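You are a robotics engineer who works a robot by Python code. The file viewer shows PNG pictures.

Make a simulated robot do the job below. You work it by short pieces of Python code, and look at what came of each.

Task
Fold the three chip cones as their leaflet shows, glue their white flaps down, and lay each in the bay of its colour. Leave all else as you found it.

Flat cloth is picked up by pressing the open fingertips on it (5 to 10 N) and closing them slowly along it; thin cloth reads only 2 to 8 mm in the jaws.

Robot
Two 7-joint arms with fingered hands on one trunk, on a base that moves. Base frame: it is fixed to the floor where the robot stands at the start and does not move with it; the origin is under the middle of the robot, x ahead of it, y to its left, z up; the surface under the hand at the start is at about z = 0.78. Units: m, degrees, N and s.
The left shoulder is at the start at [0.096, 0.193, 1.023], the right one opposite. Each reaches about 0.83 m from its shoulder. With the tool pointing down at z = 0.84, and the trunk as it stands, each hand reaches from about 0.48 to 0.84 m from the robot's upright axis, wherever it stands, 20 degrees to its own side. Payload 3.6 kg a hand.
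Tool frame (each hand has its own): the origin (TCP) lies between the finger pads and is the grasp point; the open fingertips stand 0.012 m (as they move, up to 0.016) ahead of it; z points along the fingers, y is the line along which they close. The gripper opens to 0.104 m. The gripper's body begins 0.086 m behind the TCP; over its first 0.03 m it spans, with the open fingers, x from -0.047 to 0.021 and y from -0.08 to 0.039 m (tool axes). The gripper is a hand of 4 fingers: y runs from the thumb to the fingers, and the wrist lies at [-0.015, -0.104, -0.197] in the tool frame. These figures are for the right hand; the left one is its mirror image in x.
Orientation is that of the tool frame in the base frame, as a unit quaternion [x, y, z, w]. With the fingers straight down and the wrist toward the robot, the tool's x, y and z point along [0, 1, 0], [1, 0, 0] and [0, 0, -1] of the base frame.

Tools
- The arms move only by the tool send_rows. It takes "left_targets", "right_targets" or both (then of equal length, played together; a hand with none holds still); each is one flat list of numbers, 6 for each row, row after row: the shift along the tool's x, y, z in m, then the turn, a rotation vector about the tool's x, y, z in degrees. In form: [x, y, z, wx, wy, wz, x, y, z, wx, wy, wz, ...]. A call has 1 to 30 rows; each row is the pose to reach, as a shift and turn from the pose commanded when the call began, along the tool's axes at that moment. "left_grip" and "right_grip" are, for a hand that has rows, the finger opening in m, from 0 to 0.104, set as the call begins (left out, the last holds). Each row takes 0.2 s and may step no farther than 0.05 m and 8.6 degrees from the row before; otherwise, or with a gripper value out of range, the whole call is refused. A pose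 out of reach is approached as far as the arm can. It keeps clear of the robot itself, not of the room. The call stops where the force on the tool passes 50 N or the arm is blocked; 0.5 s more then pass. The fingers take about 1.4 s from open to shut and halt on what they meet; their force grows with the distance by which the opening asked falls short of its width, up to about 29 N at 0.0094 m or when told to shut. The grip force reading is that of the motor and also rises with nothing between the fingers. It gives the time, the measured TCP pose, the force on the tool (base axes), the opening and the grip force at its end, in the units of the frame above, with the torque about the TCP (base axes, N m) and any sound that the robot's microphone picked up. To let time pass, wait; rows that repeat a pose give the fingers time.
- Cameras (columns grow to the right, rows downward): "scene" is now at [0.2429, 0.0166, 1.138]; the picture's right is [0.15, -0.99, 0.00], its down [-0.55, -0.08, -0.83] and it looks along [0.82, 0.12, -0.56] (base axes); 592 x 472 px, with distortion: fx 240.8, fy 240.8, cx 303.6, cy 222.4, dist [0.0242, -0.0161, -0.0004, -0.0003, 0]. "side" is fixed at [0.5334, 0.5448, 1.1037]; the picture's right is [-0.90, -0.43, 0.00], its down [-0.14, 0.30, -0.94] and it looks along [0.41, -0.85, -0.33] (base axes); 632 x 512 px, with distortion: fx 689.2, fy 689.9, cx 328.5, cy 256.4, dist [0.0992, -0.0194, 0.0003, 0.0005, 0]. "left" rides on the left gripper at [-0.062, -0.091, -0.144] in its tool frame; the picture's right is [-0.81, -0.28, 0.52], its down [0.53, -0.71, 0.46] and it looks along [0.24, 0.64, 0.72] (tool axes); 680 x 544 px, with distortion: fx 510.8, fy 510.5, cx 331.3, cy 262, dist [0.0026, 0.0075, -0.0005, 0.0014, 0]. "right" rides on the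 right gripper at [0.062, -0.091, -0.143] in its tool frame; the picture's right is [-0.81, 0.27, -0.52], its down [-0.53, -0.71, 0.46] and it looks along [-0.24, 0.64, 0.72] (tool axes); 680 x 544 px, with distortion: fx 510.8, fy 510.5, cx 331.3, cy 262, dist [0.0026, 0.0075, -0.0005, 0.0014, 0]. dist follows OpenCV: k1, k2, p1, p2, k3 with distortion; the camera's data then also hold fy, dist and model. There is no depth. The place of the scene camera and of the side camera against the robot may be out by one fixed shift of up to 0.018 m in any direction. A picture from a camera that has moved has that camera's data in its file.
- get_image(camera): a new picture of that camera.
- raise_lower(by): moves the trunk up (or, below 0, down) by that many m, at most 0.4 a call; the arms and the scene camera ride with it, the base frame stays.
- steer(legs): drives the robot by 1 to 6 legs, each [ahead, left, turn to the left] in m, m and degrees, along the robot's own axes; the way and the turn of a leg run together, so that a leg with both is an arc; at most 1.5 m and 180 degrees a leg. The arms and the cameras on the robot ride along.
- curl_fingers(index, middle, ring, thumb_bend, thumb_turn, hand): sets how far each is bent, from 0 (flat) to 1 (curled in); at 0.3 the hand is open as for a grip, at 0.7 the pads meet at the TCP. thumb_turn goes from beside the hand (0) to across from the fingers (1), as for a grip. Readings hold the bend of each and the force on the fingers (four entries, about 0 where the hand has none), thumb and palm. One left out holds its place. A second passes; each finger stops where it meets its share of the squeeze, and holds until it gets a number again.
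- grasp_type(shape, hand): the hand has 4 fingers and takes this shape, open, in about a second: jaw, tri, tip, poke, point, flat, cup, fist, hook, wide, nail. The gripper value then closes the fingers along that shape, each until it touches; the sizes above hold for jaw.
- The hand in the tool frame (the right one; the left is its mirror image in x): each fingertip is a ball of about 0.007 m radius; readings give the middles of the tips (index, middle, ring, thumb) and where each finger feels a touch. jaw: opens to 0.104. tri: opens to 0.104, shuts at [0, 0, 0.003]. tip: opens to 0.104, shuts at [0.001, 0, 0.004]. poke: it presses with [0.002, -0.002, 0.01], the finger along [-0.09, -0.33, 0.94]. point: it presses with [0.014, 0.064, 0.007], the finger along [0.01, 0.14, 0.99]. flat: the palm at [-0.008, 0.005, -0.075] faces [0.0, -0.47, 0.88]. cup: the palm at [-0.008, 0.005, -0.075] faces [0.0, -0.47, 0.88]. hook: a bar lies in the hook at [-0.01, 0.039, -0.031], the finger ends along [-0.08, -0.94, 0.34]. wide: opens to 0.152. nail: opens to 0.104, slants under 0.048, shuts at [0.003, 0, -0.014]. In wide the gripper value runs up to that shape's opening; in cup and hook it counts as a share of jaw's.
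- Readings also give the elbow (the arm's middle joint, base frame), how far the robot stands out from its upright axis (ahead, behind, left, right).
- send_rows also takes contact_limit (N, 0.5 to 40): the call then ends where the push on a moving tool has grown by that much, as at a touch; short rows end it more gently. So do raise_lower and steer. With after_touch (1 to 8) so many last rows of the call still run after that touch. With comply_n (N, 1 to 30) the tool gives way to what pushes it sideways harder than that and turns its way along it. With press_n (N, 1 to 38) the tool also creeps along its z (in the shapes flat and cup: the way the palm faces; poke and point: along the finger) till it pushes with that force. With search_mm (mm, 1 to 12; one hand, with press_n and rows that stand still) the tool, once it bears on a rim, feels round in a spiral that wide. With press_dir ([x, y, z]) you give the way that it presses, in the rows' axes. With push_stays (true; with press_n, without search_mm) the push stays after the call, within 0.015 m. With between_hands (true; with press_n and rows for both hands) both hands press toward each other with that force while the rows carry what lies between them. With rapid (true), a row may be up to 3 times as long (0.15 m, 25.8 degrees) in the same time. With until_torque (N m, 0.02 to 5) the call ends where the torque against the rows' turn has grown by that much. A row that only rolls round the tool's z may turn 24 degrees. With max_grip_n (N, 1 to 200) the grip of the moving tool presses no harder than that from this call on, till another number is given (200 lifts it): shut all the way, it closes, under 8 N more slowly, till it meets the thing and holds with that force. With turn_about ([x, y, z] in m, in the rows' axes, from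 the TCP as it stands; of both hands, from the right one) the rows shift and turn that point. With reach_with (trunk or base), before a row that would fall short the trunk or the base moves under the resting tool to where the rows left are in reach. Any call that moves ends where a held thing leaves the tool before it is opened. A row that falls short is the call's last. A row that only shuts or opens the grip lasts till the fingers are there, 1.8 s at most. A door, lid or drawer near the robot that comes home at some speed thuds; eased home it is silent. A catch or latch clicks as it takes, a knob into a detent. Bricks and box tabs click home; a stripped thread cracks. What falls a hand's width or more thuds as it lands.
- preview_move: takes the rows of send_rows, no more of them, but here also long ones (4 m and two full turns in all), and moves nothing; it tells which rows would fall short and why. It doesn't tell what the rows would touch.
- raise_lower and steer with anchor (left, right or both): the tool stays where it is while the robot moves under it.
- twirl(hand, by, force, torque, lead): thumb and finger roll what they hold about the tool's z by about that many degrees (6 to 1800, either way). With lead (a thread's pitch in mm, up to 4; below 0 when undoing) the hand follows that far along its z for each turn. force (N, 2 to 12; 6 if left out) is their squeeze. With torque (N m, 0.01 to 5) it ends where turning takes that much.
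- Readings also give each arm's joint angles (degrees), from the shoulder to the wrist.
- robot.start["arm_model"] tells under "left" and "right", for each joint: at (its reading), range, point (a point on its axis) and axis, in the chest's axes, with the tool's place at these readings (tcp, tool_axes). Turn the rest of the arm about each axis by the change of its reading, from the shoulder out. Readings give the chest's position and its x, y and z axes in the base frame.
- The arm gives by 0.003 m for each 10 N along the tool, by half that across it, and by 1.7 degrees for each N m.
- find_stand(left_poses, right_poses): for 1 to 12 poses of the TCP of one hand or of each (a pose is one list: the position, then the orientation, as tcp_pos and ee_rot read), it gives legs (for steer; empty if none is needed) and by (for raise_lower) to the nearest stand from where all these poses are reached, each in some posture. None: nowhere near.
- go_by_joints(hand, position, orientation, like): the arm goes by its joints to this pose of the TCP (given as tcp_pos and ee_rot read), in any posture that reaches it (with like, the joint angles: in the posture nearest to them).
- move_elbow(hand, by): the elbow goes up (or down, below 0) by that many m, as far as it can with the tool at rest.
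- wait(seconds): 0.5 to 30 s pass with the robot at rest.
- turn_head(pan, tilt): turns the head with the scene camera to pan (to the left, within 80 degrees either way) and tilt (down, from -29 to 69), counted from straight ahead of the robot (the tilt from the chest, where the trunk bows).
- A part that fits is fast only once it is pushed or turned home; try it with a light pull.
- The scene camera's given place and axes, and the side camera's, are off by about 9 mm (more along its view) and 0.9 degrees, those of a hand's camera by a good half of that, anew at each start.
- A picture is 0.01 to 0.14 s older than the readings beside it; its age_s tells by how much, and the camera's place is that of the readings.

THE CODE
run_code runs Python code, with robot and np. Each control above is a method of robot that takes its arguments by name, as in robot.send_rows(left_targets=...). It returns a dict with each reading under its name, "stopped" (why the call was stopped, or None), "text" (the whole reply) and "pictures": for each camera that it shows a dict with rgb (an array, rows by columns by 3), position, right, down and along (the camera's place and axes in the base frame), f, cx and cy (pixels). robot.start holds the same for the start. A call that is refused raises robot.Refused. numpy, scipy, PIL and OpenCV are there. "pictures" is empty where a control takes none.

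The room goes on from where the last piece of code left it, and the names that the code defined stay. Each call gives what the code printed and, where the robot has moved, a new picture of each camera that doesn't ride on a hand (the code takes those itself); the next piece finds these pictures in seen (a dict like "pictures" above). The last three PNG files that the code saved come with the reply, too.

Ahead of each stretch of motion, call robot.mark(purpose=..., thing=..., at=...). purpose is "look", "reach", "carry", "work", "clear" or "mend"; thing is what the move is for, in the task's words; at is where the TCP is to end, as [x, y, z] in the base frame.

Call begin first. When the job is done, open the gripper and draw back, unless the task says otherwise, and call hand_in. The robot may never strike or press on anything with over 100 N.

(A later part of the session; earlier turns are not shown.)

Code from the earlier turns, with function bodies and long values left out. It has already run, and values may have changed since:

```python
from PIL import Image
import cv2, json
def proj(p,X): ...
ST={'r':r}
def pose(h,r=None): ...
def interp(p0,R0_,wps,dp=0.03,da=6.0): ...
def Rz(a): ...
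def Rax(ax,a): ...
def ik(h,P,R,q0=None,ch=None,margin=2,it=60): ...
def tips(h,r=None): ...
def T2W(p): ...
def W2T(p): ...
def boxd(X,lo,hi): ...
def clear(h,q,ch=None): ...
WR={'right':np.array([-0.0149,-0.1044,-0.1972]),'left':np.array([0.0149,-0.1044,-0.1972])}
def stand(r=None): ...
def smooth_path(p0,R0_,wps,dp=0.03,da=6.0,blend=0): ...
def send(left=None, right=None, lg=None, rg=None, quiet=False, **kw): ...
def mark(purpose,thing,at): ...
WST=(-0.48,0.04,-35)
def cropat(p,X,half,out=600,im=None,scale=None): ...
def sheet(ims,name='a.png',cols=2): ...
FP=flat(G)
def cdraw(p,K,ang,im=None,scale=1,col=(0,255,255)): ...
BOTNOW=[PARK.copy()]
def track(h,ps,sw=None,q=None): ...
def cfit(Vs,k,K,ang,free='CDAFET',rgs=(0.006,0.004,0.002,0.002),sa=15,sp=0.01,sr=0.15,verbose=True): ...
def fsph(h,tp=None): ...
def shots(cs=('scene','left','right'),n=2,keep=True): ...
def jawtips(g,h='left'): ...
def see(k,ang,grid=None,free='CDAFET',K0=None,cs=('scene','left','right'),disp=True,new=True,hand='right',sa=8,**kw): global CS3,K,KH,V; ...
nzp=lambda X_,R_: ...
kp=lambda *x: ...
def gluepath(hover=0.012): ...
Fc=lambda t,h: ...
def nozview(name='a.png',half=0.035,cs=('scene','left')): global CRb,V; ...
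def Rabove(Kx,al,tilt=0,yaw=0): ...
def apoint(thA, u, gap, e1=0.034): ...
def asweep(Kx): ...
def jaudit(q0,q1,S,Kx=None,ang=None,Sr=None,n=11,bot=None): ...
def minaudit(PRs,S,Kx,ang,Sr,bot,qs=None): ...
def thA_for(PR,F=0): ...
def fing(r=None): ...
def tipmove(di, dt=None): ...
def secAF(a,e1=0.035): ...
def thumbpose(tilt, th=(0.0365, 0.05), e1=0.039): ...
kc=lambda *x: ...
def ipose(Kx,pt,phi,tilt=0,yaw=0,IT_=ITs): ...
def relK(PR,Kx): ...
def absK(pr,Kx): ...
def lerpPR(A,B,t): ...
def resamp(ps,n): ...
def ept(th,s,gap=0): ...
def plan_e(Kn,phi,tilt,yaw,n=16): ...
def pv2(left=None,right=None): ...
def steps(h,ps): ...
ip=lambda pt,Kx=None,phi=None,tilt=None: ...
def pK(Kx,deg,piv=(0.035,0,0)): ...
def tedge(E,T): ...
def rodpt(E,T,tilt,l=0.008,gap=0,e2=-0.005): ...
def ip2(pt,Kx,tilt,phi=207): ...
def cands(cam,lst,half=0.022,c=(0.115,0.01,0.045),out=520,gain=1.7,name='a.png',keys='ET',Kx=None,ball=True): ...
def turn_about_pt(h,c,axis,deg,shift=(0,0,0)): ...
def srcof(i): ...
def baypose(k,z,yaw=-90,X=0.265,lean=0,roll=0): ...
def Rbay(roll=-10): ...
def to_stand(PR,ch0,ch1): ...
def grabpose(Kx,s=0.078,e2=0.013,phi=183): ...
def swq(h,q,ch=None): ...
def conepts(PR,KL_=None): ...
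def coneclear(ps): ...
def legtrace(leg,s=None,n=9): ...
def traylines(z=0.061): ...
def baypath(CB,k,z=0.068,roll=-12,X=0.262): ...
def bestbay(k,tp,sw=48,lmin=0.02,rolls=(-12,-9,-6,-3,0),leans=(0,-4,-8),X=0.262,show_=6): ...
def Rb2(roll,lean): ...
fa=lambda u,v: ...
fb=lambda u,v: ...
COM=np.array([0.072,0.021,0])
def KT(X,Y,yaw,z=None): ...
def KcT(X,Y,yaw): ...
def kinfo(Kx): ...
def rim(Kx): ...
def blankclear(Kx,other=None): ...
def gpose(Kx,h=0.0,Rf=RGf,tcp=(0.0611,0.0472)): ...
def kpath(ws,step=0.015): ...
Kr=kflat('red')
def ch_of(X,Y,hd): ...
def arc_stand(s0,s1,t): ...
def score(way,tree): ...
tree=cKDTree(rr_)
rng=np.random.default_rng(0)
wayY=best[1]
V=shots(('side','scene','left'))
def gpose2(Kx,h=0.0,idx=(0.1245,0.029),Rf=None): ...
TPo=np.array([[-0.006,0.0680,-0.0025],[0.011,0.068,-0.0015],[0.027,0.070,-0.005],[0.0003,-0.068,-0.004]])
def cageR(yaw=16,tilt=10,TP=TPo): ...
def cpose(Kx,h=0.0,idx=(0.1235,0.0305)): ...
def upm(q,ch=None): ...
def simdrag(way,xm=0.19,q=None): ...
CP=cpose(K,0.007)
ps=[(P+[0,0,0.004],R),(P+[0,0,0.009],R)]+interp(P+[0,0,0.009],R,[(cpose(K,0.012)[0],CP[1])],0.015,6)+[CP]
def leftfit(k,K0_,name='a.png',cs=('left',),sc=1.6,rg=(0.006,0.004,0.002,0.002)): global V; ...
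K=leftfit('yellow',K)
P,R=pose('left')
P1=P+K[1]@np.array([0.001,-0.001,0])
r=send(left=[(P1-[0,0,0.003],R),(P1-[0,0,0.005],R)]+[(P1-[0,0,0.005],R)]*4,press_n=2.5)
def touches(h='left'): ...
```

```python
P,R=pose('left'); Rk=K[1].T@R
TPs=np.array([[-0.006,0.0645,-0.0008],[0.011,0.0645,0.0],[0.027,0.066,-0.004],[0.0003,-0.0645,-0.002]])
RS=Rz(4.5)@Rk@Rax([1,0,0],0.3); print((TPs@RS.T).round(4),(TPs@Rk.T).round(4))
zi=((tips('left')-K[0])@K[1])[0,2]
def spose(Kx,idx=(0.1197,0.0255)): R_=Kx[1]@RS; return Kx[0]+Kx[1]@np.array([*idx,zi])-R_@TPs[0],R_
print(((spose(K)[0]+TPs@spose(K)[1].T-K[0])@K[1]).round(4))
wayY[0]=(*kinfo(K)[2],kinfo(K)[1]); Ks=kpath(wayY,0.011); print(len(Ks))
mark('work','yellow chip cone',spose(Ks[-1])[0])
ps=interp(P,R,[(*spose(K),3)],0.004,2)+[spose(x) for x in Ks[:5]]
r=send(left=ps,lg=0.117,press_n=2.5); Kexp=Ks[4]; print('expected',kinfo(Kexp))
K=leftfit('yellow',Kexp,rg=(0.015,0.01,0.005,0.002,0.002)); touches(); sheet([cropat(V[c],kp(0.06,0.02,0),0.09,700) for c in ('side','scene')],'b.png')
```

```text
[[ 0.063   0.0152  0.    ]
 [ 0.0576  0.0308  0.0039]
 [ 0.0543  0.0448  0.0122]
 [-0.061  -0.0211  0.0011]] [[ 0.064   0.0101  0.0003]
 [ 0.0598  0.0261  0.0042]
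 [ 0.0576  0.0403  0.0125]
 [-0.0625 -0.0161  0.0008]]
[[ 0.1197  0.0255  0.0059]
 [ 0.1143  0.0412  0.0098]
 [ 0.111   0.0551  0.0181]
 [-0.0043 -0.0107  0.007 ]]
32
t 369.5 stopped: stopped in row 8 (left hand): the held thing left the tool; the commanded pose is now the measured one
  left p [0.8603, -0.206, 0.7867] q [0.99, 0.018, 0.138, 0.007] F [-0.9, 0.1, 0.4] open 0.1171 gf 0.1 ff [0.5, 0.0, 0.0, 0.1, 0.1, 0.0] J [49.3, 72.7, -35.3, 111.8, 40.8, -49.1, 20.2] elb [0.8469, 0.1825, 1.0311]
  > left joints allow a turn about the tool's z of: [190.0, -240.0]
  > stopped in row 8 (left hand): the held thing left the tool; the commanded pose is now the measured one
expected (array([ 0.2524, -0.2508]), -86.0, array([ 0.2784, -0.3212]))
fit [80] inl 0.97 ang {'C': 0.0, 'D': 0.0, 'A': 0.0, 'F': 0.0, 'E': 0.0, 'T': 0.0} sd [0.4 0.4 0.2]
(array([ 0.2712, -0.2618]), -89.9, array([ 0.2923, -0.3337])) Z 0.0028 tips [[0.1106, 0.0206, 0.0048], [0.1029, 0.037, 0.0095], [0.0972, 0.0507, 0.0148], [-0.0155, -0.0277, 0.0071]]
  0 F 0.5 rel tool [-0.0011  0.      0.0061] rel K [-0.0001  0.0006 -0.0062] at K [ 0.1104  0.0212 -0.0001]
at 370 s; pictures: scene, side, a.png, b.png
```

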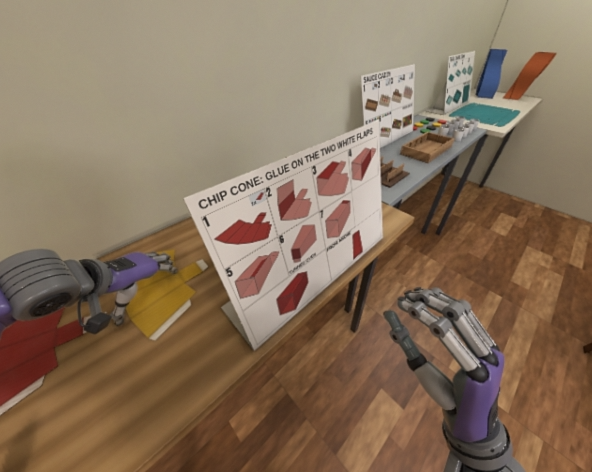

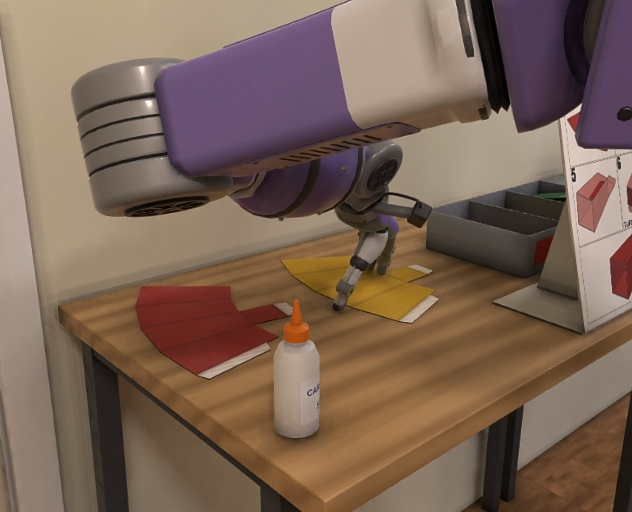

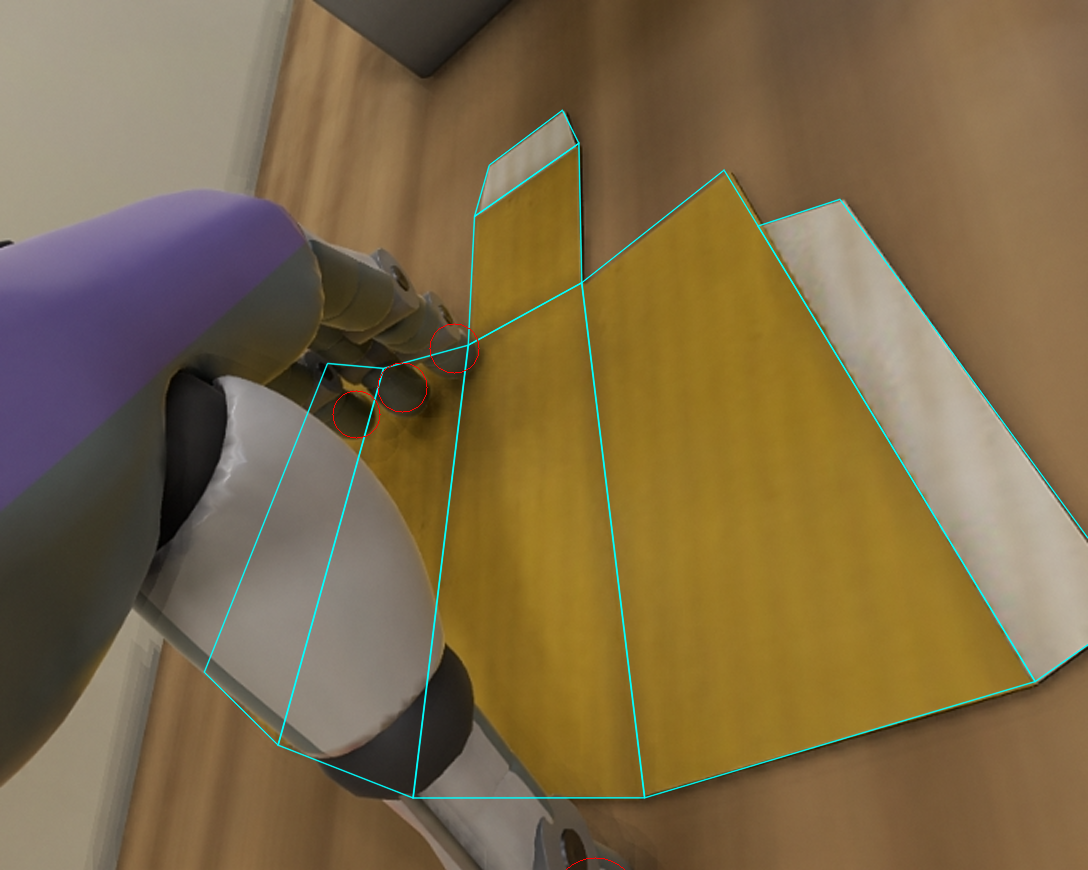

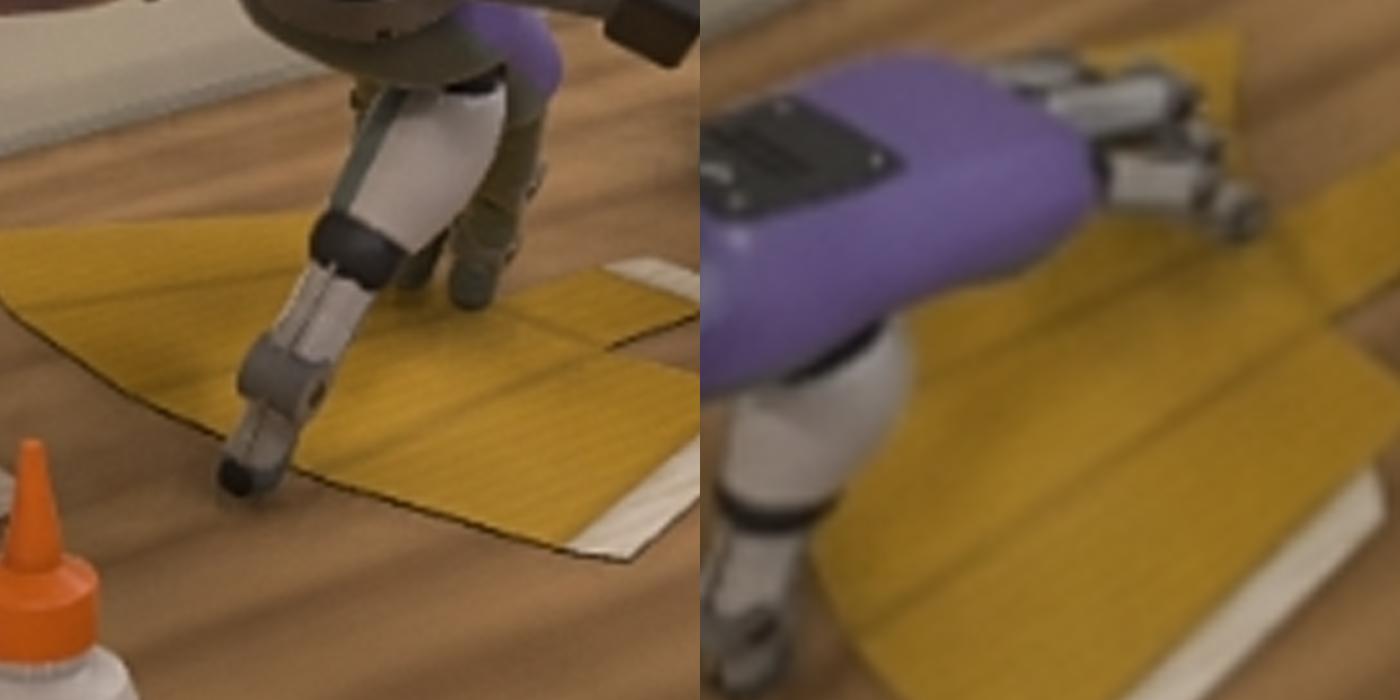

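```python
def polyc(Q):
    x,y=Q.T; c=x*np.roll(y,-1)-np.roll(x,-1)*y; A=c.sum()/2; return abs(A),np.array([((x+np.roll(x,-1))*c).sum(),((y+np.roll(y,-1))*c).sum()])/(6*A)
AC=[polyc(q) for q in FP.values()]; CM=sum(a_*c for a_,c in AC)/sum(a_ for a_,c in AC); print(CM,sum(a_ for a_,c in AC),np.mean([np.linalg.norm(q-CM,axis=1).mean() for q in FP.values()]))
COM=np.r_[CM,0]
DW,DN=FP['D'][3],FP['D'][2]; DU=(DN-DW)/np.linalg.norm(DN-DW); DNn=np.array([-DU[1],DU[0]]); print(DU,DNn,(CM-DW)@DU,(CM-DW)@DNn)
C2=[0.0065]
def trailer(state,s_e,kap,ds=0.005):
    # state: COM x, y, yaw (table frame); push at s_e along D's free edge; kap: list of (length, curvature) for the no-slip point
    p=DW+DU*s_e; d=np.linalg.norm(CM-p); u=(CM-p)/d; ax=CM+u*C2[0]/d
    yaw=state[2]; R2=lambda y:Rz(y)[:2,:2]; A=np.array(state[:2])+R2(yaw)@(ax-CM); out=[]
    for L,k in kap:
        n=max(1,int(round(L/ds)))
        for i in range(n):
            dy=np.degrees(k*L/n); A=A+R2(yaw+dy/2)@u*L/n; yaw+=dy; out.append((*(A-R2(yaw)@(ax-CM)),yaw))
    return np.array(out)
o,y,c=kinfo(K); st=(*c,y); print(st)
def tscore(x,st,tree,goal):
    tr=trailer(st,x[0],[(x[1],x[2]),(x[3],x[4]),(x[5],x[6])],0.012); m=9
    for s_ in tr:
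        X=rim(KcT(*s_)); m=min(m,boxd(X,[0.015,-0.83,-0.01],[0.139,-0.402,0.01]).min(),tree.query(X[:,:2])[0].min() if tree else 9,np.hypot(*(X[:,:2]-BOTNOW[0][:2]).T).min()-0.035)
    e=tr[-1]-goal; return min(m,0.03)-abs(e[0])*2-abs(e[1])*0.3-abs(e[2])*0.001-0.0001*(x[2]**2+x[4]**2+x[6]**2),m,tr
x=np.array([0.085,0.1,0,0.1,2,0.08,8]); goal=np.array([0.02,-0.24,-33]); b=tscore(x,st,tree,goal)
for it in range(700):
    x2=x+rng.normal(0,1,7)*np.array([0.004,0.006,0.4,0.006,0.4,0.005,0.5])*(1 if it<400 else 0.4)
    if x2[0]>0.095 or min(x2[1::2])<0.03: continue
    b2=tscore(x2,st,tree,goal)
    if b2[0]>b[0]: x,b=x2,b2
print(x.round(3),b[:2]); print(b[2][::3].round(3),b[2][-1]); xY=x
```

```text
[0.0683 0.0176] 0.028345621145246563 0.08943432266871788
[ 0.8665 -0.4991] [0.4991 0.8665] 0.09405753257252378 -0.10561108679946667
(np.float64(0.2889), np.float64(-0.33), -89.9)
[0.078 0.069 0.13  0.114 1.831 0.091 8.536] (np.float64(0.006106889739772091), np.float64(0.014301883401602072))
[[  0.278  -0.326 -89.814]
 [  0.246  -0.313 -89.555]
 [  0.213  -0.299 -88.058]
 [  0.178  -0.284 -84.083]
 [  0.142  -0.271 -80.108]
 [  0.107  -0.257 -71.873]
 [  0.071  -0.243 -55.119]
 [  0.033  -0.239 -38.364]] [  0.0199  -0.2408 -32.7794]
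at 370 s; pictures: none, as the robot has not moved
```

```python
TPr=np.array(jawtips(0.056)); TPr[:,2]-=0.003
def rakeR(lean=12,tilt=2,dy=0): return Rz(60+dy)@np.array([[0,1,0],[1,0,0],[0,0,-1.]]).T@Rax([1,0,0],lean)@Rax([0,1,0],tilt)
for ln in (12,-12): print(ln,(TPr@rakeR(ln).T).round(4)[:,2],(rakeR(ln)@WR['left']).round(3))
LEAN=12 if (TPr@rakeR(12).T)[3,2]>(TPr@rakeR(12).T)[0,2] else -12
def rpose(Kx,se,gap=0.006,h=0.0,Rf=None):
    R_=Kx[1]@(rakeR(LEAN) if Rf is None else Rf); p=DW+DU*se+DNn*gap
    return Kx[0]+Kx[1]@np.array([*p,0.0068+h])-R_@(TPr[0]+TPr[1])/2,R_
tr=b[2]; ps0=smooth_path(*pose('left'),[(pose('left')[0]+[0,0,0.025],pose('left')[1]),rpose(K,0.078,0.016,0.025),rpose(K,0.078,0.016,0.003)],0.025,6,1)
tl=track('left',ps0); q=tl[-1][0]; print(q.round(),swq('left',q),clear('left',q),minaudit(ps0,fsph('left',TPr)[0],None,None,None,BOTNOW[0]))
for s_ in tr[::2]:
    PR=rpose(KcT(*s_),0.078); q,e,a_=ik('left',*PR,q); print(s_.round(3),q.round(),swq('left',q),round(e,4),{k:v for k,v in clear('left',q).items() if k in('leaf','bottle')})
```

```text
12 [-0.0119 -0.0118 -0.0075  0.0041] [-0.037 -0.049  0.215]
-12 [ 0.0027  0.0028  0.0075 -0.0109] [-0.079 -0.12   0.172]
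[ 79.  46. -36.  69.  44. -76.  26.] 57 {'table': 0.084, 'wall': 0.046, 'leaf': 0.152, 'tray': 0.124, 'leg': 0.192, 'bottle': 0.06} {'table': 0.005, 'wall': 0.035, 'leaf': 0.116, 'tray': 0.113, 'bottle': 0.176}
[  0.278  -0.326 -89.814] [ 75.  49. -35.  77.  44. -78.  30.] 60 0.0 {'leaf': 0.139, 'bottle': 0.047}
[  0.257  -0.317 -89.641] [ 71.  52. -34.  84.  45. -79.  35.] 63 0.0 {'leaf': 0.127, 'bottle': 0.04}
[  0.235  -0.309 -89.469] [ 68.  54. -34.  91.  45. -80.  39.] 63 0.0 {'leaf': 0.116, 'bottle': 0.037}
[  0.213  -0.299 -88.058] [ 64.  57. -33.  98.  45. -81.  44.] 66 0.0 {'leaf': 0.1, 'bottle': 0.04}
[  0.19   -0.289 -85.408] [ 59.  60. -31. 105.  44. -83.  51.] 69 0.0 {'leaf': 0.087, 'bottle': 0.047}
[  0.166  -0.28  -82.758] [ 55.  63. -30. 111.  44. -84.  58.] 72 0.0 {'leaf': 0.075, 'bottle': 0.057}
[  0.142  -0.271 -80.108] [ 52.  65. -29. 118.  43. -86.  65.] 75 0.0 {'leaf': 0.067, 'bottle': 0.061}
[  0.118  -0.264 -77.458] [ 48.  67. -29. 123.  42. -88.  72.] 75 0.0 {'leaf': 0.062, 'bottle': 0.058}
[  0.095  -0.251 -66.288] [ 42.  71. -26. 130.  41. -92.  87.] 81 0.0 {'leaf': 0.071, 'bottle': 0.062}
[  0.071  -0.243 -55.119] [ 37.  73. -25. 136.  41. -97. 102.] 81 0.0 {'leaf': 0.079, 'bottle': 0.061}
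[  0.046  -0.239 -43.949] [  33.   72.  -24.  142.   41. -105.  117.] 81 0.0 {'leaf': 0.085, 'bottle': 0.057}
[  0.02   -0.241 -32.779] [  42.   69.  -34.  142.   46. -113.  131.] 78 0.0113 {'leaf': 0.077, 'bottle': 0.052}
at 370 s; pictures: none, as the robot has not moved
```

```python
mark('mend','yellow chip cone',ps0[-1][0])
ps0=smooth_path(*pose('left'),[(pose('left')[0]+[0,0,0.02],pose('left')[1]),rpose(K,0.078,0.008,0.028),rpose(K,0.078,0.014,0.012)],0.025,7,1)
r=send(left=ps0,lg=0.056); print(r['left_fingertips'])
def edgeco(X,Kx): f=(np.array(X)-Kx[0])@Kx[1]; return np.c_[(f[...,:2]-DW)@DU,(f[...,:2]-DW)@DNn,f[...,2]].round(4)
K=leftfit('yellow',K,cs=('left','side','scene')); print(edgeco(tips('left'),K)); sheet([cropat(V[c],kp(0.08,0.08,0),0.09,700) for c in ('side','scene')],'b.png')
```

```text
t 372.0 stopped: None
  left p [0.9324, -0.2914, 0.8115] q [0.939, 0.328, -0.018, -0.104] F [-0.5, 0.0, -0.7] open 0.0558 gf 0.0 ff [0.0, 0.1, 0.0, 0.1, 0.0, 0.0] J [79.4, 46.5, -35.1, 71.1, 43.8, -78.1, 26.4] elb [0.8134, 0.036, 0.9946]
  > left joints allow a turn about the tool's z of: [60.0, -80.0]
[[-0.0061, 0.0345, 0.0038], [0.0113, 0.035, 0.0043], [0.0272, 0.0363, 0.0003], [-0.0006, -0.0357, 0.0026]]
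fit [42, 54, 48] inl 0.92 ang {'C': 0.0, 'D': 0.0, 'A': 0.0, 'F': 0.0, 'E': 0.0, 'T': 0.0} sd [0.2 0.2 0.1]
(array([ 0.2735, -0.2606]), -91.0, array([ 0.2898, -0.3292])) Z 0.0014 tips [[0.1208, 0.1249, 0.0197], [0.1058, 0.1338, 0.0198], [0.0932, 0.1434, 0.024], [0.0827, 0.0678, 0.0358]]
[[ 0.0859  0.0135  0.0196]
 [ 0.0685  0.0138  0.0196]
 [ 0.0528  0.0158  0.0238]
 [ 0.0814 -0.0549  0.0355]]
at 372 s; pictures: scene, side, a.png, b.png
```

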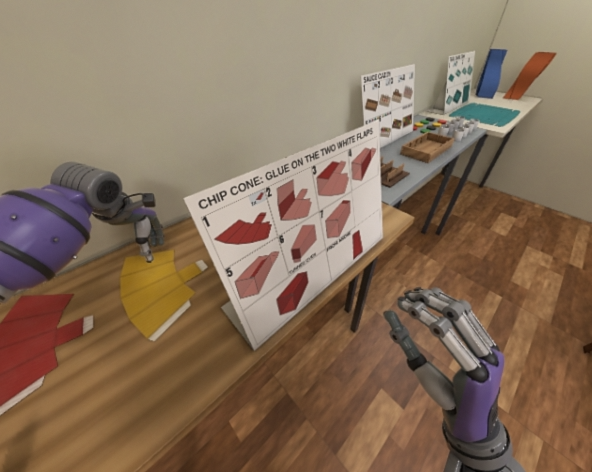

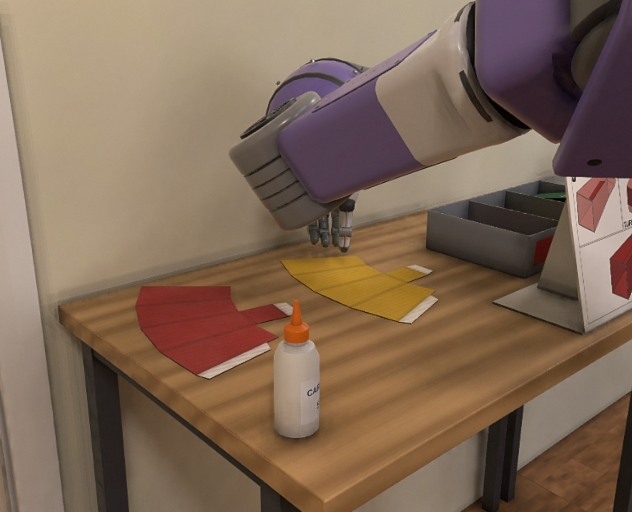

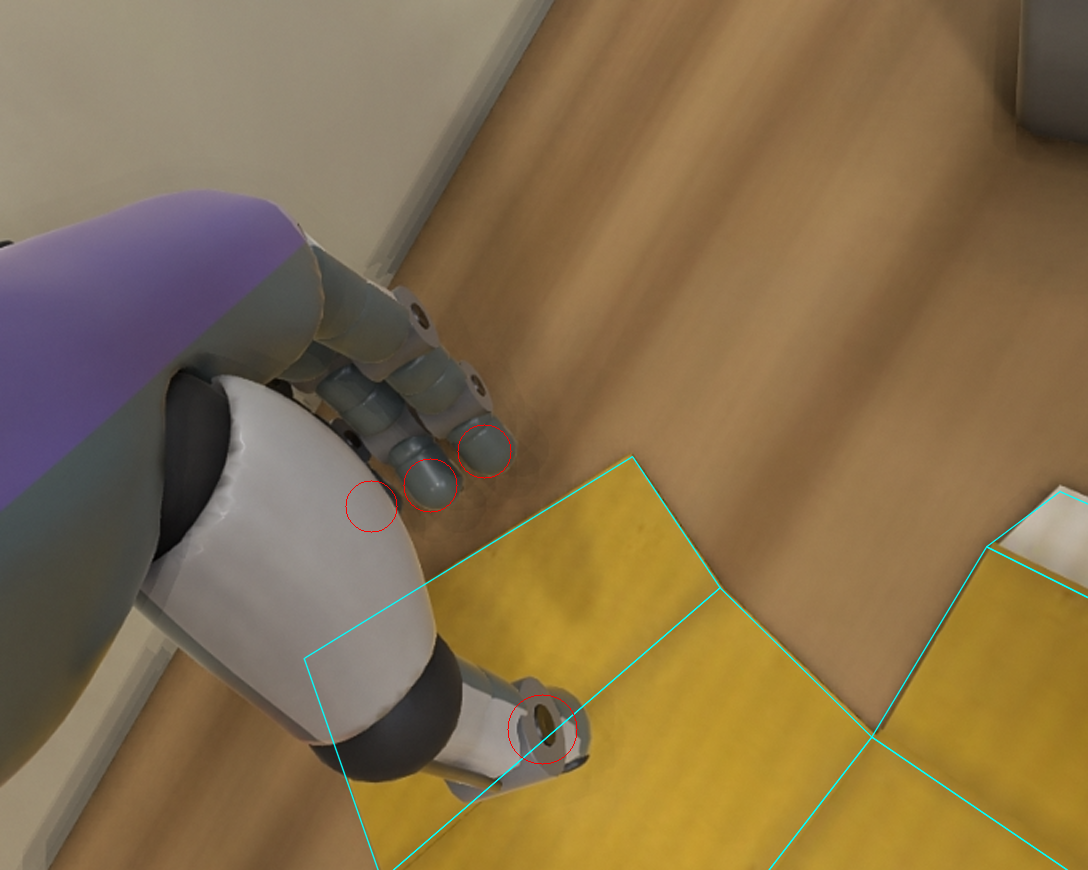

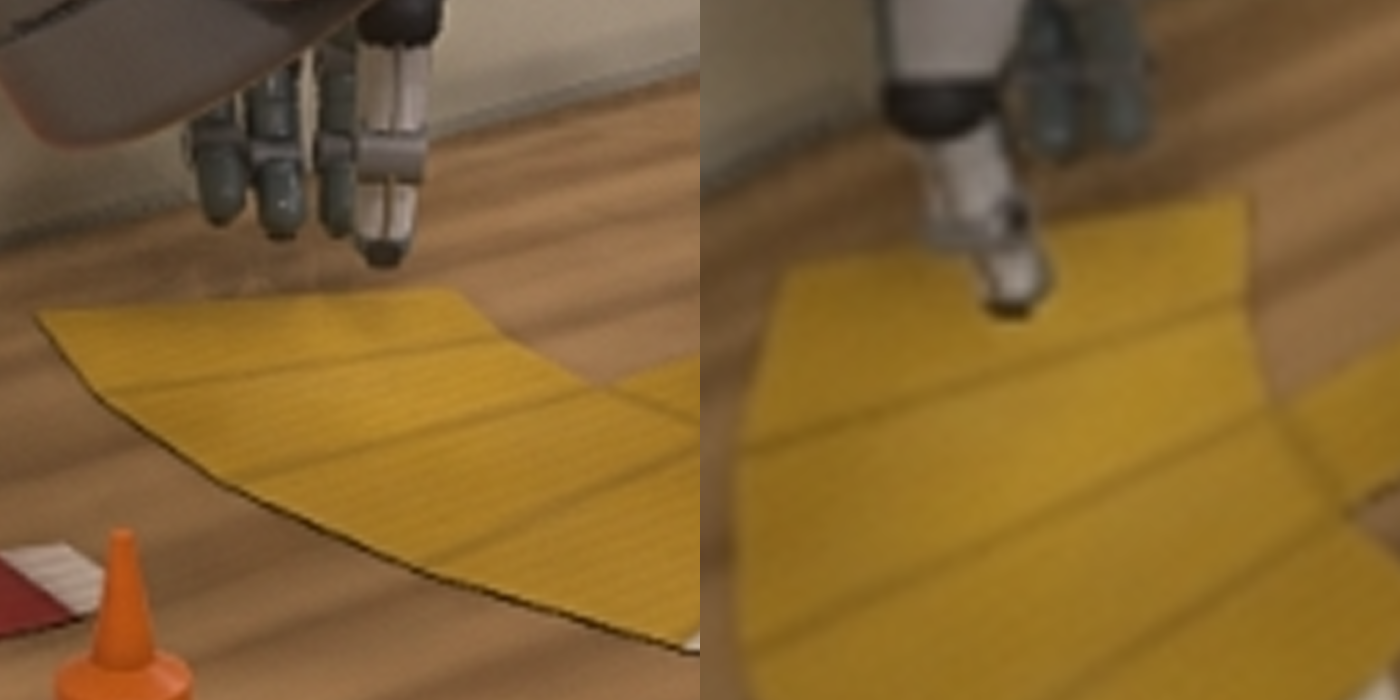

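```python
TPr=np.array(ST['r']['left_fingertips'])
mark('work','yellow chip cone',rpose(KcT(*tr[-1]),0.078)[0])
r=send(left=interp(*pose('left'),[rpose(K,0.078,0.012,0.004),rpose(K,0.078,0.011,-0.004)],0.004,3),contact_limit=2,quiet=True); print(r['stopped'],edgeco(tips('left'),K)); touches()
def rake(states,se,gap,press=3.5,dys=None,pre=2):
    z=pose('left')[0][2]; ps=[]
    for i,s_ in enumerate(states):
        P_,R_=rpose(KcT(*s_),se,gap,Rf=rakeR(LEAN,2,0 if dys is None else dys[i])); P_[2]=z; ps.append((P_,R_))
    ps=[pose('left')]*pre+ps; d=pose('left')[1].T@[0,0,-1.]
    return send(left=ps,press_n=press,press_dir=[float(v) for v in d])
o,y,c=kinfo(K); tr=trailer((*c,y),0.078,[(0.069,0.3),(0.114,2.0),(0.091,8.5)],0.0115)
r=rake([(*c,y)]+list(tr[:6]),0.078,0.005); print('expected',tr[5])
K=leftfit('yellow',KcT(*tr[5]),cs=('left','side','scene'),rg=(0.015,0.01,0.005,0.002,0.002)); print(edgeco(tips('left'),K)); touches(); sheet([cropat(V[c],kp(0.08,0.08,0),0.09,700) for c in ('side','scene')],'b.png')
```

```text
stopped in row 6 (left hand): the force on the tool changed by as much as was asked; the commanded pose now lies on the row's line, as far along as the tool got [[ 0.0871  0.0112  0.008 ]
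 [ 0.0697  0.0116  0.0081]
 [ 0.0539  0.0137  0.0123]
 [ 0.0821 -0.0573  0.0237]]
  0 F 0.6 rel tool [-0.0036  0.0024  0.0078] rel K [ 0.0032 -0.001  -0.0083] at K [ 0.1238  0.1212 -0.0002]
t 376.0 stopped: None
  left p [0.8792, -0.2349, 0.7994] q [0.938, 0.331, -0.019, -0.102] F [1.0, -0.8, 3.7] open 0.0563 gf 0.1 ff [3.7, 0.1, 0.0, 0.0, 0.0, 0.0] J [64.3, 55.7, -31.2, 94.9, 44.9, -80.3, 39.7] elb [0.827, 0.1072, 0.9812]
  > left joints allow a turn about the tool's z of: [100.0, -120.0]
expected [  0.2262  -0.3025 -89.814 ]
fit [49, 60, 54] inl 0.91 ang {'C': 0.0, 'D': 0.0, 'A': 0.0, 'F': 0.0, 'E': 0.0, 'T': 0.0} sd [0.2 0.2 0.1]
(array([ 0.2046, -0.2408]), -84.6, array([ 0.2285, -0.3072])) Z 0.0013 tips [[0.1199, 0.111, 0.0078], [0.106, 0.1215, 0.0078], [0.0944, 0.1324, 0.012], [0.076, 0.0583, 0.0237]]
[[ 0.0922  0.0011  0.0077]
 [ 0.0749  0.0032  0.0076]
 [ 0.0594  0.0068  0.0118]
 [ 0.0804 -0.0665  0.0233]]
  0 F 3.7 rel tool [-0.0027  0.0029  0.0081] rel K [ 0.0027 -0.0004 -0.0086] at K [ 0.1226  0.1105 -0.001 ]
at 376 s; pictures: scene, side, a.png, b.png
```

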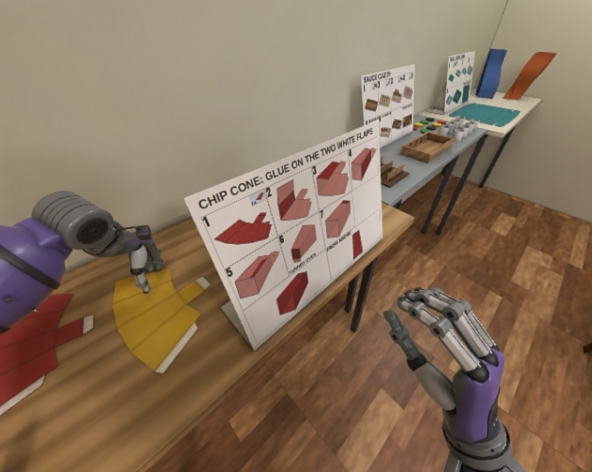

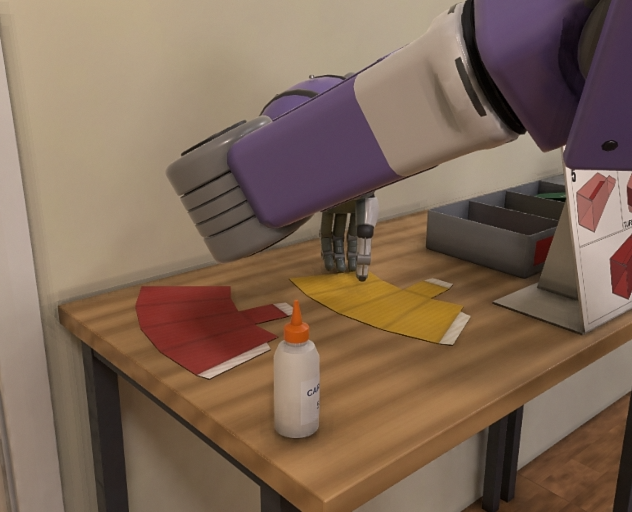

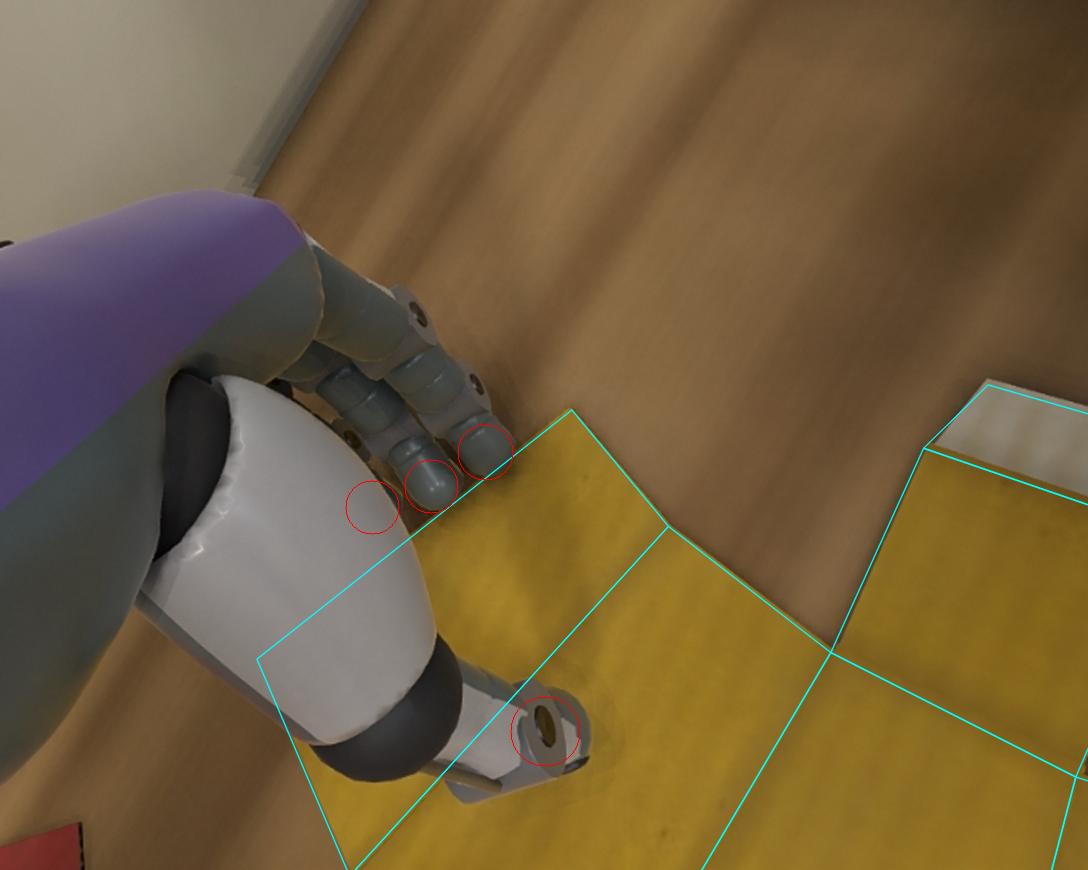

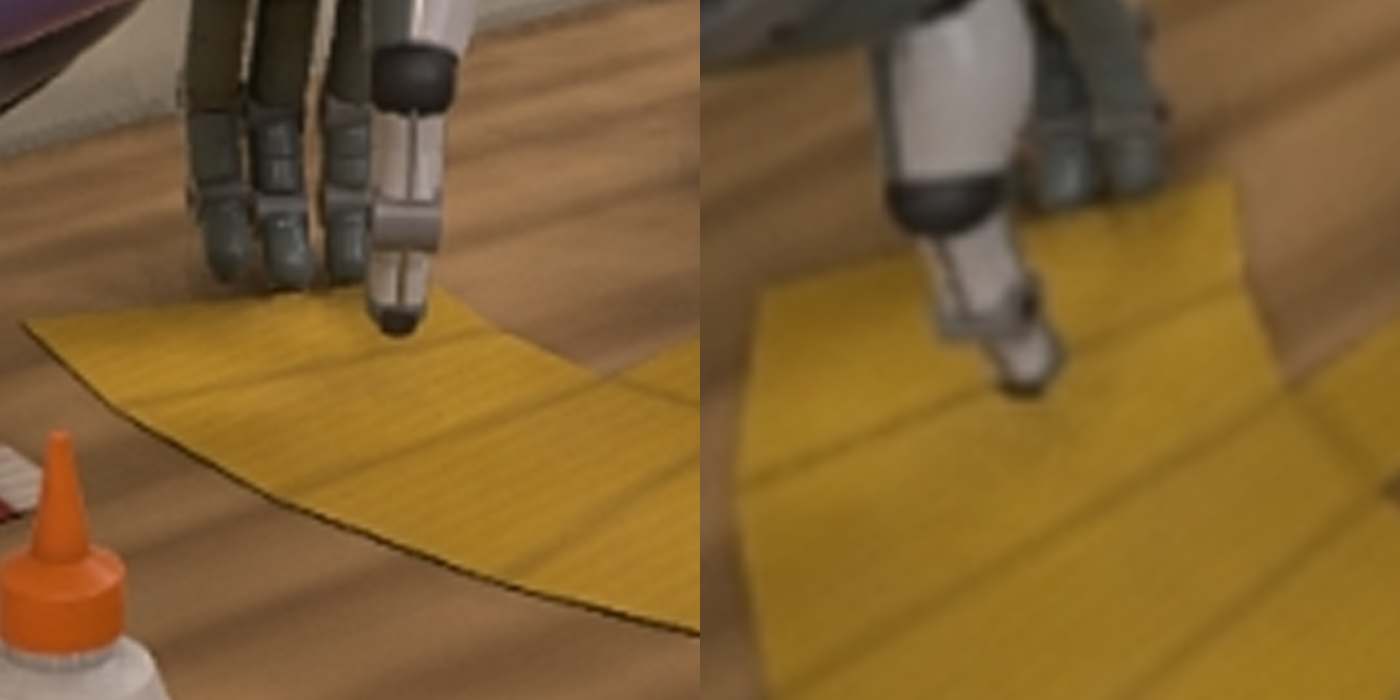

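```python
def nailpt(): P,R=pose('left'); return P+R@(TPr[0]+np.array([-0.003,0.0028,0.008]))
def simpush(Kx,p0,pts,cen=np.array([0.090,0.018]),c2=0.0065):
    o,y,c=kinfo(Kx); p=((p0-Kx[0])@Kx[1])[:2]; d=np.linalg.norm(cen-p); u=(cen-p)/d; L=d+c2/d; cur=W2T(p0)[:2]; out=[]
    for q_ in pts:
        for t in range(10):
            st=(np.array(q_)-cur)/(10-t); h=Rz(y)[:2,:2]@u; y+=np.degrees(-(h[0]*st[1]-h[1]*st[0])/L); cur=cur+st
        out.append((*(cur+Rz(y)[:2,:2]@(COM[:2]-p)),y))
    return np.array(out)
def polyline(p0,legs,ds=0.0115):
    pts=[]; p=np.array(p0[:2],float)
    for L,a0,a1 in legs:
        n=max(1,round(L/ds))
        for a_ in np.linspace(a0,a1,n): p=p+L/n*np.array([np.cos(np.radians(a_)),np.sin(np.radians(a_))]); pts.append(p)
    return pts
def pushrows(pts,yaws):
    P,R=pose('left'); n0=nailpt(); ps=[]
    for p,dy in zip(pts,yaws):
        M=Rz(dy); X=T2W([*p,0]); X[2]=n0[2]; ps.append((X+M@(P-n0),M@R))
    return ps
def push(ps,press=3.5): return send(left=ps,press_n=press,press_dir=[float(v) for v in pose('left')[1].T@[0,0,-1.]])
n0=W2T(nailpt())
for ang_ in (155,160,165,170):
    pts=polyline(n0,[(0.08,ang_,ang_)]); sm=simpush(K,nailpt(),pts); print(ang_,sm[-1].round(3),[min(blankclear(KcT(*s_),Kr)[k] for s_ in sm) for k in('foot','other')])
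```

```text
155 [  0.151  -0.285 -77.919] [0.006, 0.023]
160 [  0.151  -0.286 -80.971] [0.005, 0.029]
165 [  0.151  -0.287 -84.08 ] [0.002, 0.033]
170 [  0.152  -0.289 -87.198] [0.002, 0.036]
at 376 s; pictures: none, as the robot has not moved
```

```python
pts=polyline(n0,[(0.08,148,152)]); sm=simpush(K,nailpt(),pts); print(sm[-1].round(3),[min(blankclear(KcT(*s_),Kr)[k] for s_ in sm) for k in('foot','other')])
ps=pushrows(pts,np.linspace(1.5,12,len(pts))); mark('work','yellow chip cone',ps[-1][0])
r=push(ps)
K=leftfit('yellow',KcT(*sm[-1]),cs=('left','side','scene'),rg=(0.015,0.01,0.005,0.002,0.002)); print(edgeco(nailpt()[None],K),blankclear(K,Kr)); touches()
```

```text
[  0.153  -0.284 -74.863] [0.012, 0.016]
t 377.9 stopped: None
  left p [0.8214, -0.1762, 0.8005] q [0.899, 0.425, -0.027, -0.1] F [0.4, -1.7, 3.2] open 0.0569 gf 0.0 ff [0.5, 3.5, 0.0, 0.1, 0.0, 0.0] J [52.2, 61.8, -27.6, 115.7, 40.9, -88.9, 64.2] elb [0.8325, 0.1508, 0.9876]
  > left joints allow a turn about the tool's z of: [210.0, -120.0]
fit [49, 68, 58] inl 1.0 ang {'C': 0.0, 'D': 0.0, 'A': 0.0, 'F': 0.0, 'E': 0.0, 'T': 0.0} sd [0.1 0.1 0.1]
(array([ 0.1178, -0.2229]), -74.8, array([ 0.1526, -0.2842])) Z 0.0016 tips [[0.1203, 0.1097, 0.0087], [0.106, 0.1197, 0.0087], [0.094, 0.1302, 0.0129], [0.0781, 0.0555, 0.0245]]
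[[0.0958 0.0011 0.0003]] {'foot': 0.012, 'tray': 0.107, 'wall': 0.199, 'bottle': 0.161, 'other': 0.016}
  0 F 0.5 rel tool [-0.0032  0.0027  0.0083] rel K [ 0.0029 -0.0008 -0.0088] at K [ 0.1232  0.1089 -0.    ]
  1 F 3.5 rel tool [-0.0052 -0.001   0.0074] rel K [ 0.0027 -0.0048 -0.0072] at K [0.1087 0.1149 0.0016]
at 378 s; pictures: scene, side, a.png
```

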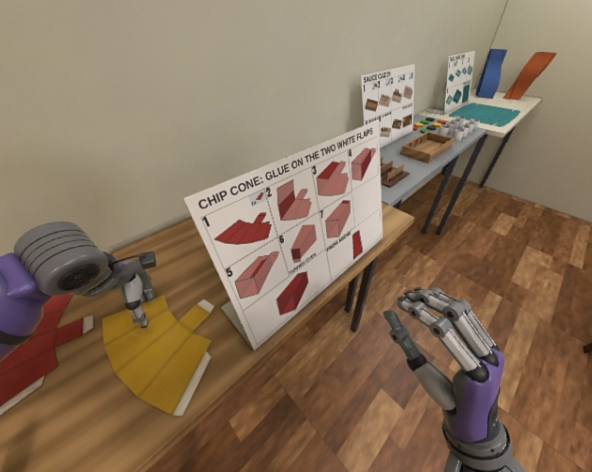

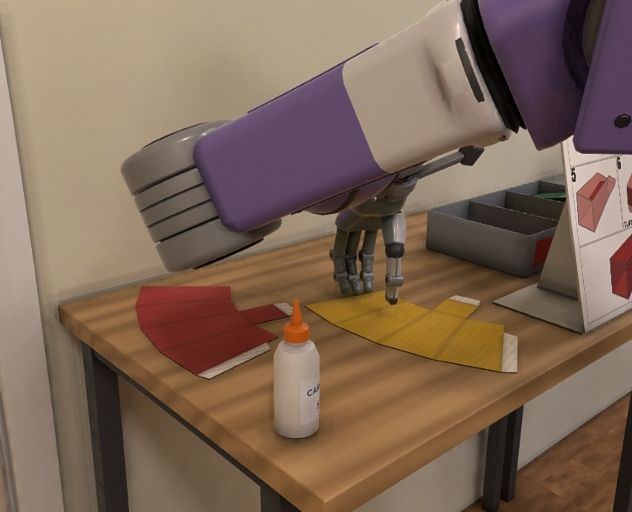

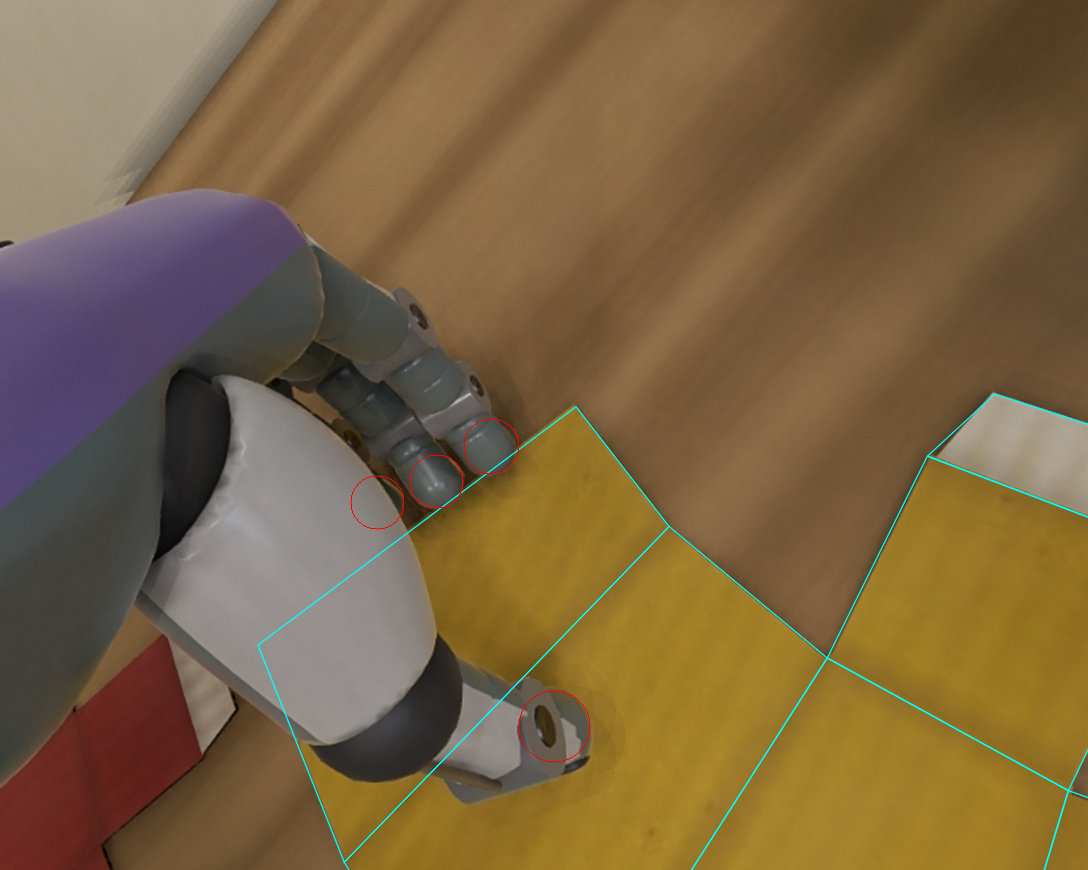

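```python
n0=W2T(nailpt()); bestp=None
for a0 in range(125,165,5):
    for a1 in range(140,200,5):
        for L in np.arange(0.13,0.2,0.005):
            pts=polyline(n0,[(L,a0,a1)],0.012); sm=simpush(K,nailpt(),pts); e=sm[-1]
            if abs(e[0]-0.022)>0.004 or abs(e[2]+33)>2: continue
            dv=np.linspace(a0,a1,len(pts))-(sm[:,2]+240); cl=[min(blankclear(KcT(*s_),Kr)[k] for s_ in sm) for k in('foot','other','bottle')]
            print(a0,a1,round(L,3),e.round(3),dv.min().round(),cl)
```

```text
125 175 0.16 [  0.025  -0.28  -34.786] -44.0 [0.013, 0.008, 0.086]
125 175 0.165 [  0.022  -0.281 -32.938] -43.0 [0.013, 0.008, 0.084]
125 175 0.17 [  0.019  -0.281 -31.061] -44.0 [0.013, 0.008, 0.083]
130 165 0.165 [  0.024  -0.276 -31.323] -44.0 [0.012, 0.009, 0.079]
130 170 0.165 [  0.02   -0.279 -33.443] -38.0 [0.012, 0.009, 0.083]
135 160 0.16 [  0.025  -0.273 -33.824] -46.0 [0.011, 0.01, 0.079]
135 160 0.165 [  0.022  -0.274 -32.051] -48.0 [0.011, 0.01, 0.078]
140 155 0.16 [  0.024  -0.272 -34.666] -50.0 [0.01, 0.011, 0.078]
140 155 0.165 [  0.021  -0.272 -32.954] -52.0 [0.01, 0.011, 0.077]
140 155 0.17 [  0.018  -0.272 -31.224] -54.0 [0.01, 0.011, 0.077]
145 145 0.165 [  0.025  -0.267 -32.245] -63.0 [0.009, 0.012, 0.071]
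145 150 0.165 [  0.02   -0.27  -34.022] -56.0 [0.009, 0.012, 0.076]
150 140 0.165 [  0.024  -0.265 -33.503] -66.0 [0.009, 0.012, 0.07]
150 140 0.17 [  0.021  -0.265 -31.908] -68.0 [0.009, 0.013, 0.069]
at 378 s; pictures: none, as the robot has not moved
```

```python
pts=polyline(n0,[(0.165,132,168)],0.011); sm=simpush(K,nailpt(),pts); n1=10
P,R=pose('left'); nw=nailpt(); ps=[]
for i,(p,dy) in enumerate(zip(pts[:n1],np.linspace(0,16,n1))):
    M=Rz(dy)@R@Rax([0,1,0],min(3,1.5*(i+1)))@R.T; X=T2W([*p,0]); X[2]=nw[2]-0.0005; ps.append((X+M@(P-nw),M@R))
tl=track('left',ps); print(tl[-1],clear('left',tl[-1][0]),sm[n1-1])
mark('work','yellow chip cone',ps[-1][0])
r=push(ps)
K=leftfit('yellow',KcT(*sm[n1-1]),cs=('left','side','scene'),rg=(0.015,0.01,0.005,0.002,0.002)); print(edgeco(nailpt()[None],K),blankclear(K,Kr)); touches()
```

```text
(array([  40.6976,   65.439 ,  -26.3877,  136.4845,   37.122 , -104.613 ,   92.265 ]), np.float64(2.7180910527177474e-06)) {'table': 0.082, 'wall': 0.291, 'leaf': 0.062, 'tray': 0.223, 'leg': 0.19, 'bottle': 0.043} [  0.063   -0.2696 -47.6014]
t 380.4 stopped: None
  left p [0.7562, -0.0904, 0.7998] q [0.831, 0.545, -0.023, -0.111] F [0.9, -0.4, 1.4] open 0.056 gf 0.0 ff [0.4, 1.6, 0.0, 0.0, 0.0, 0.0] J [39.6, 65.6, -25.1, 136.4, 37.6, -104.2, 92.1] elb [0.8262, 0.1868, 0.9921]
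  > left joints allow a turn about the tool's z of: [70.0, -70.0]
fit [47, 80, 53] inl 0.97 ang {'C': 0.0, 'D': 0.0, 'A': 0.0, 'F': 0.0, 'E': 0.0, 'T': 0.0} sd [0.1 0.1 0.1]
(array([ 0.0172, -0.1822]), -65.9, array([ 0.0611, -0.2373])) Z 0.0018 tips [[0.1174, 0.1101, 0.0074], [0.1026, 0.1192, 0.0081], [0.0897, 0.1282, 0.013], [0.0832, 0.052, 0.0238]]
[[ 0.0928  0.0012 -0.0011]] {'foot': 0.054, 'tray': 0.175, 'wall': 0.302, 'bottle': 0.094, 'other': 0.055}
  0 F 0.4 rel tool [-0.0014  0.0032  0.0071] rel K [ 0.0014  0.0011 -0.0077] at K [ 0.1189  0.1112 -0.    ]
  1 F 1.6 rel tool [-0.0054 -0.0008  0.0071] rel K [ 0.0033 -0.0042 -0.0072] at K [0.1059 0.1149 0.0012]
at 380 s; pictures: scene, side, a.png
```

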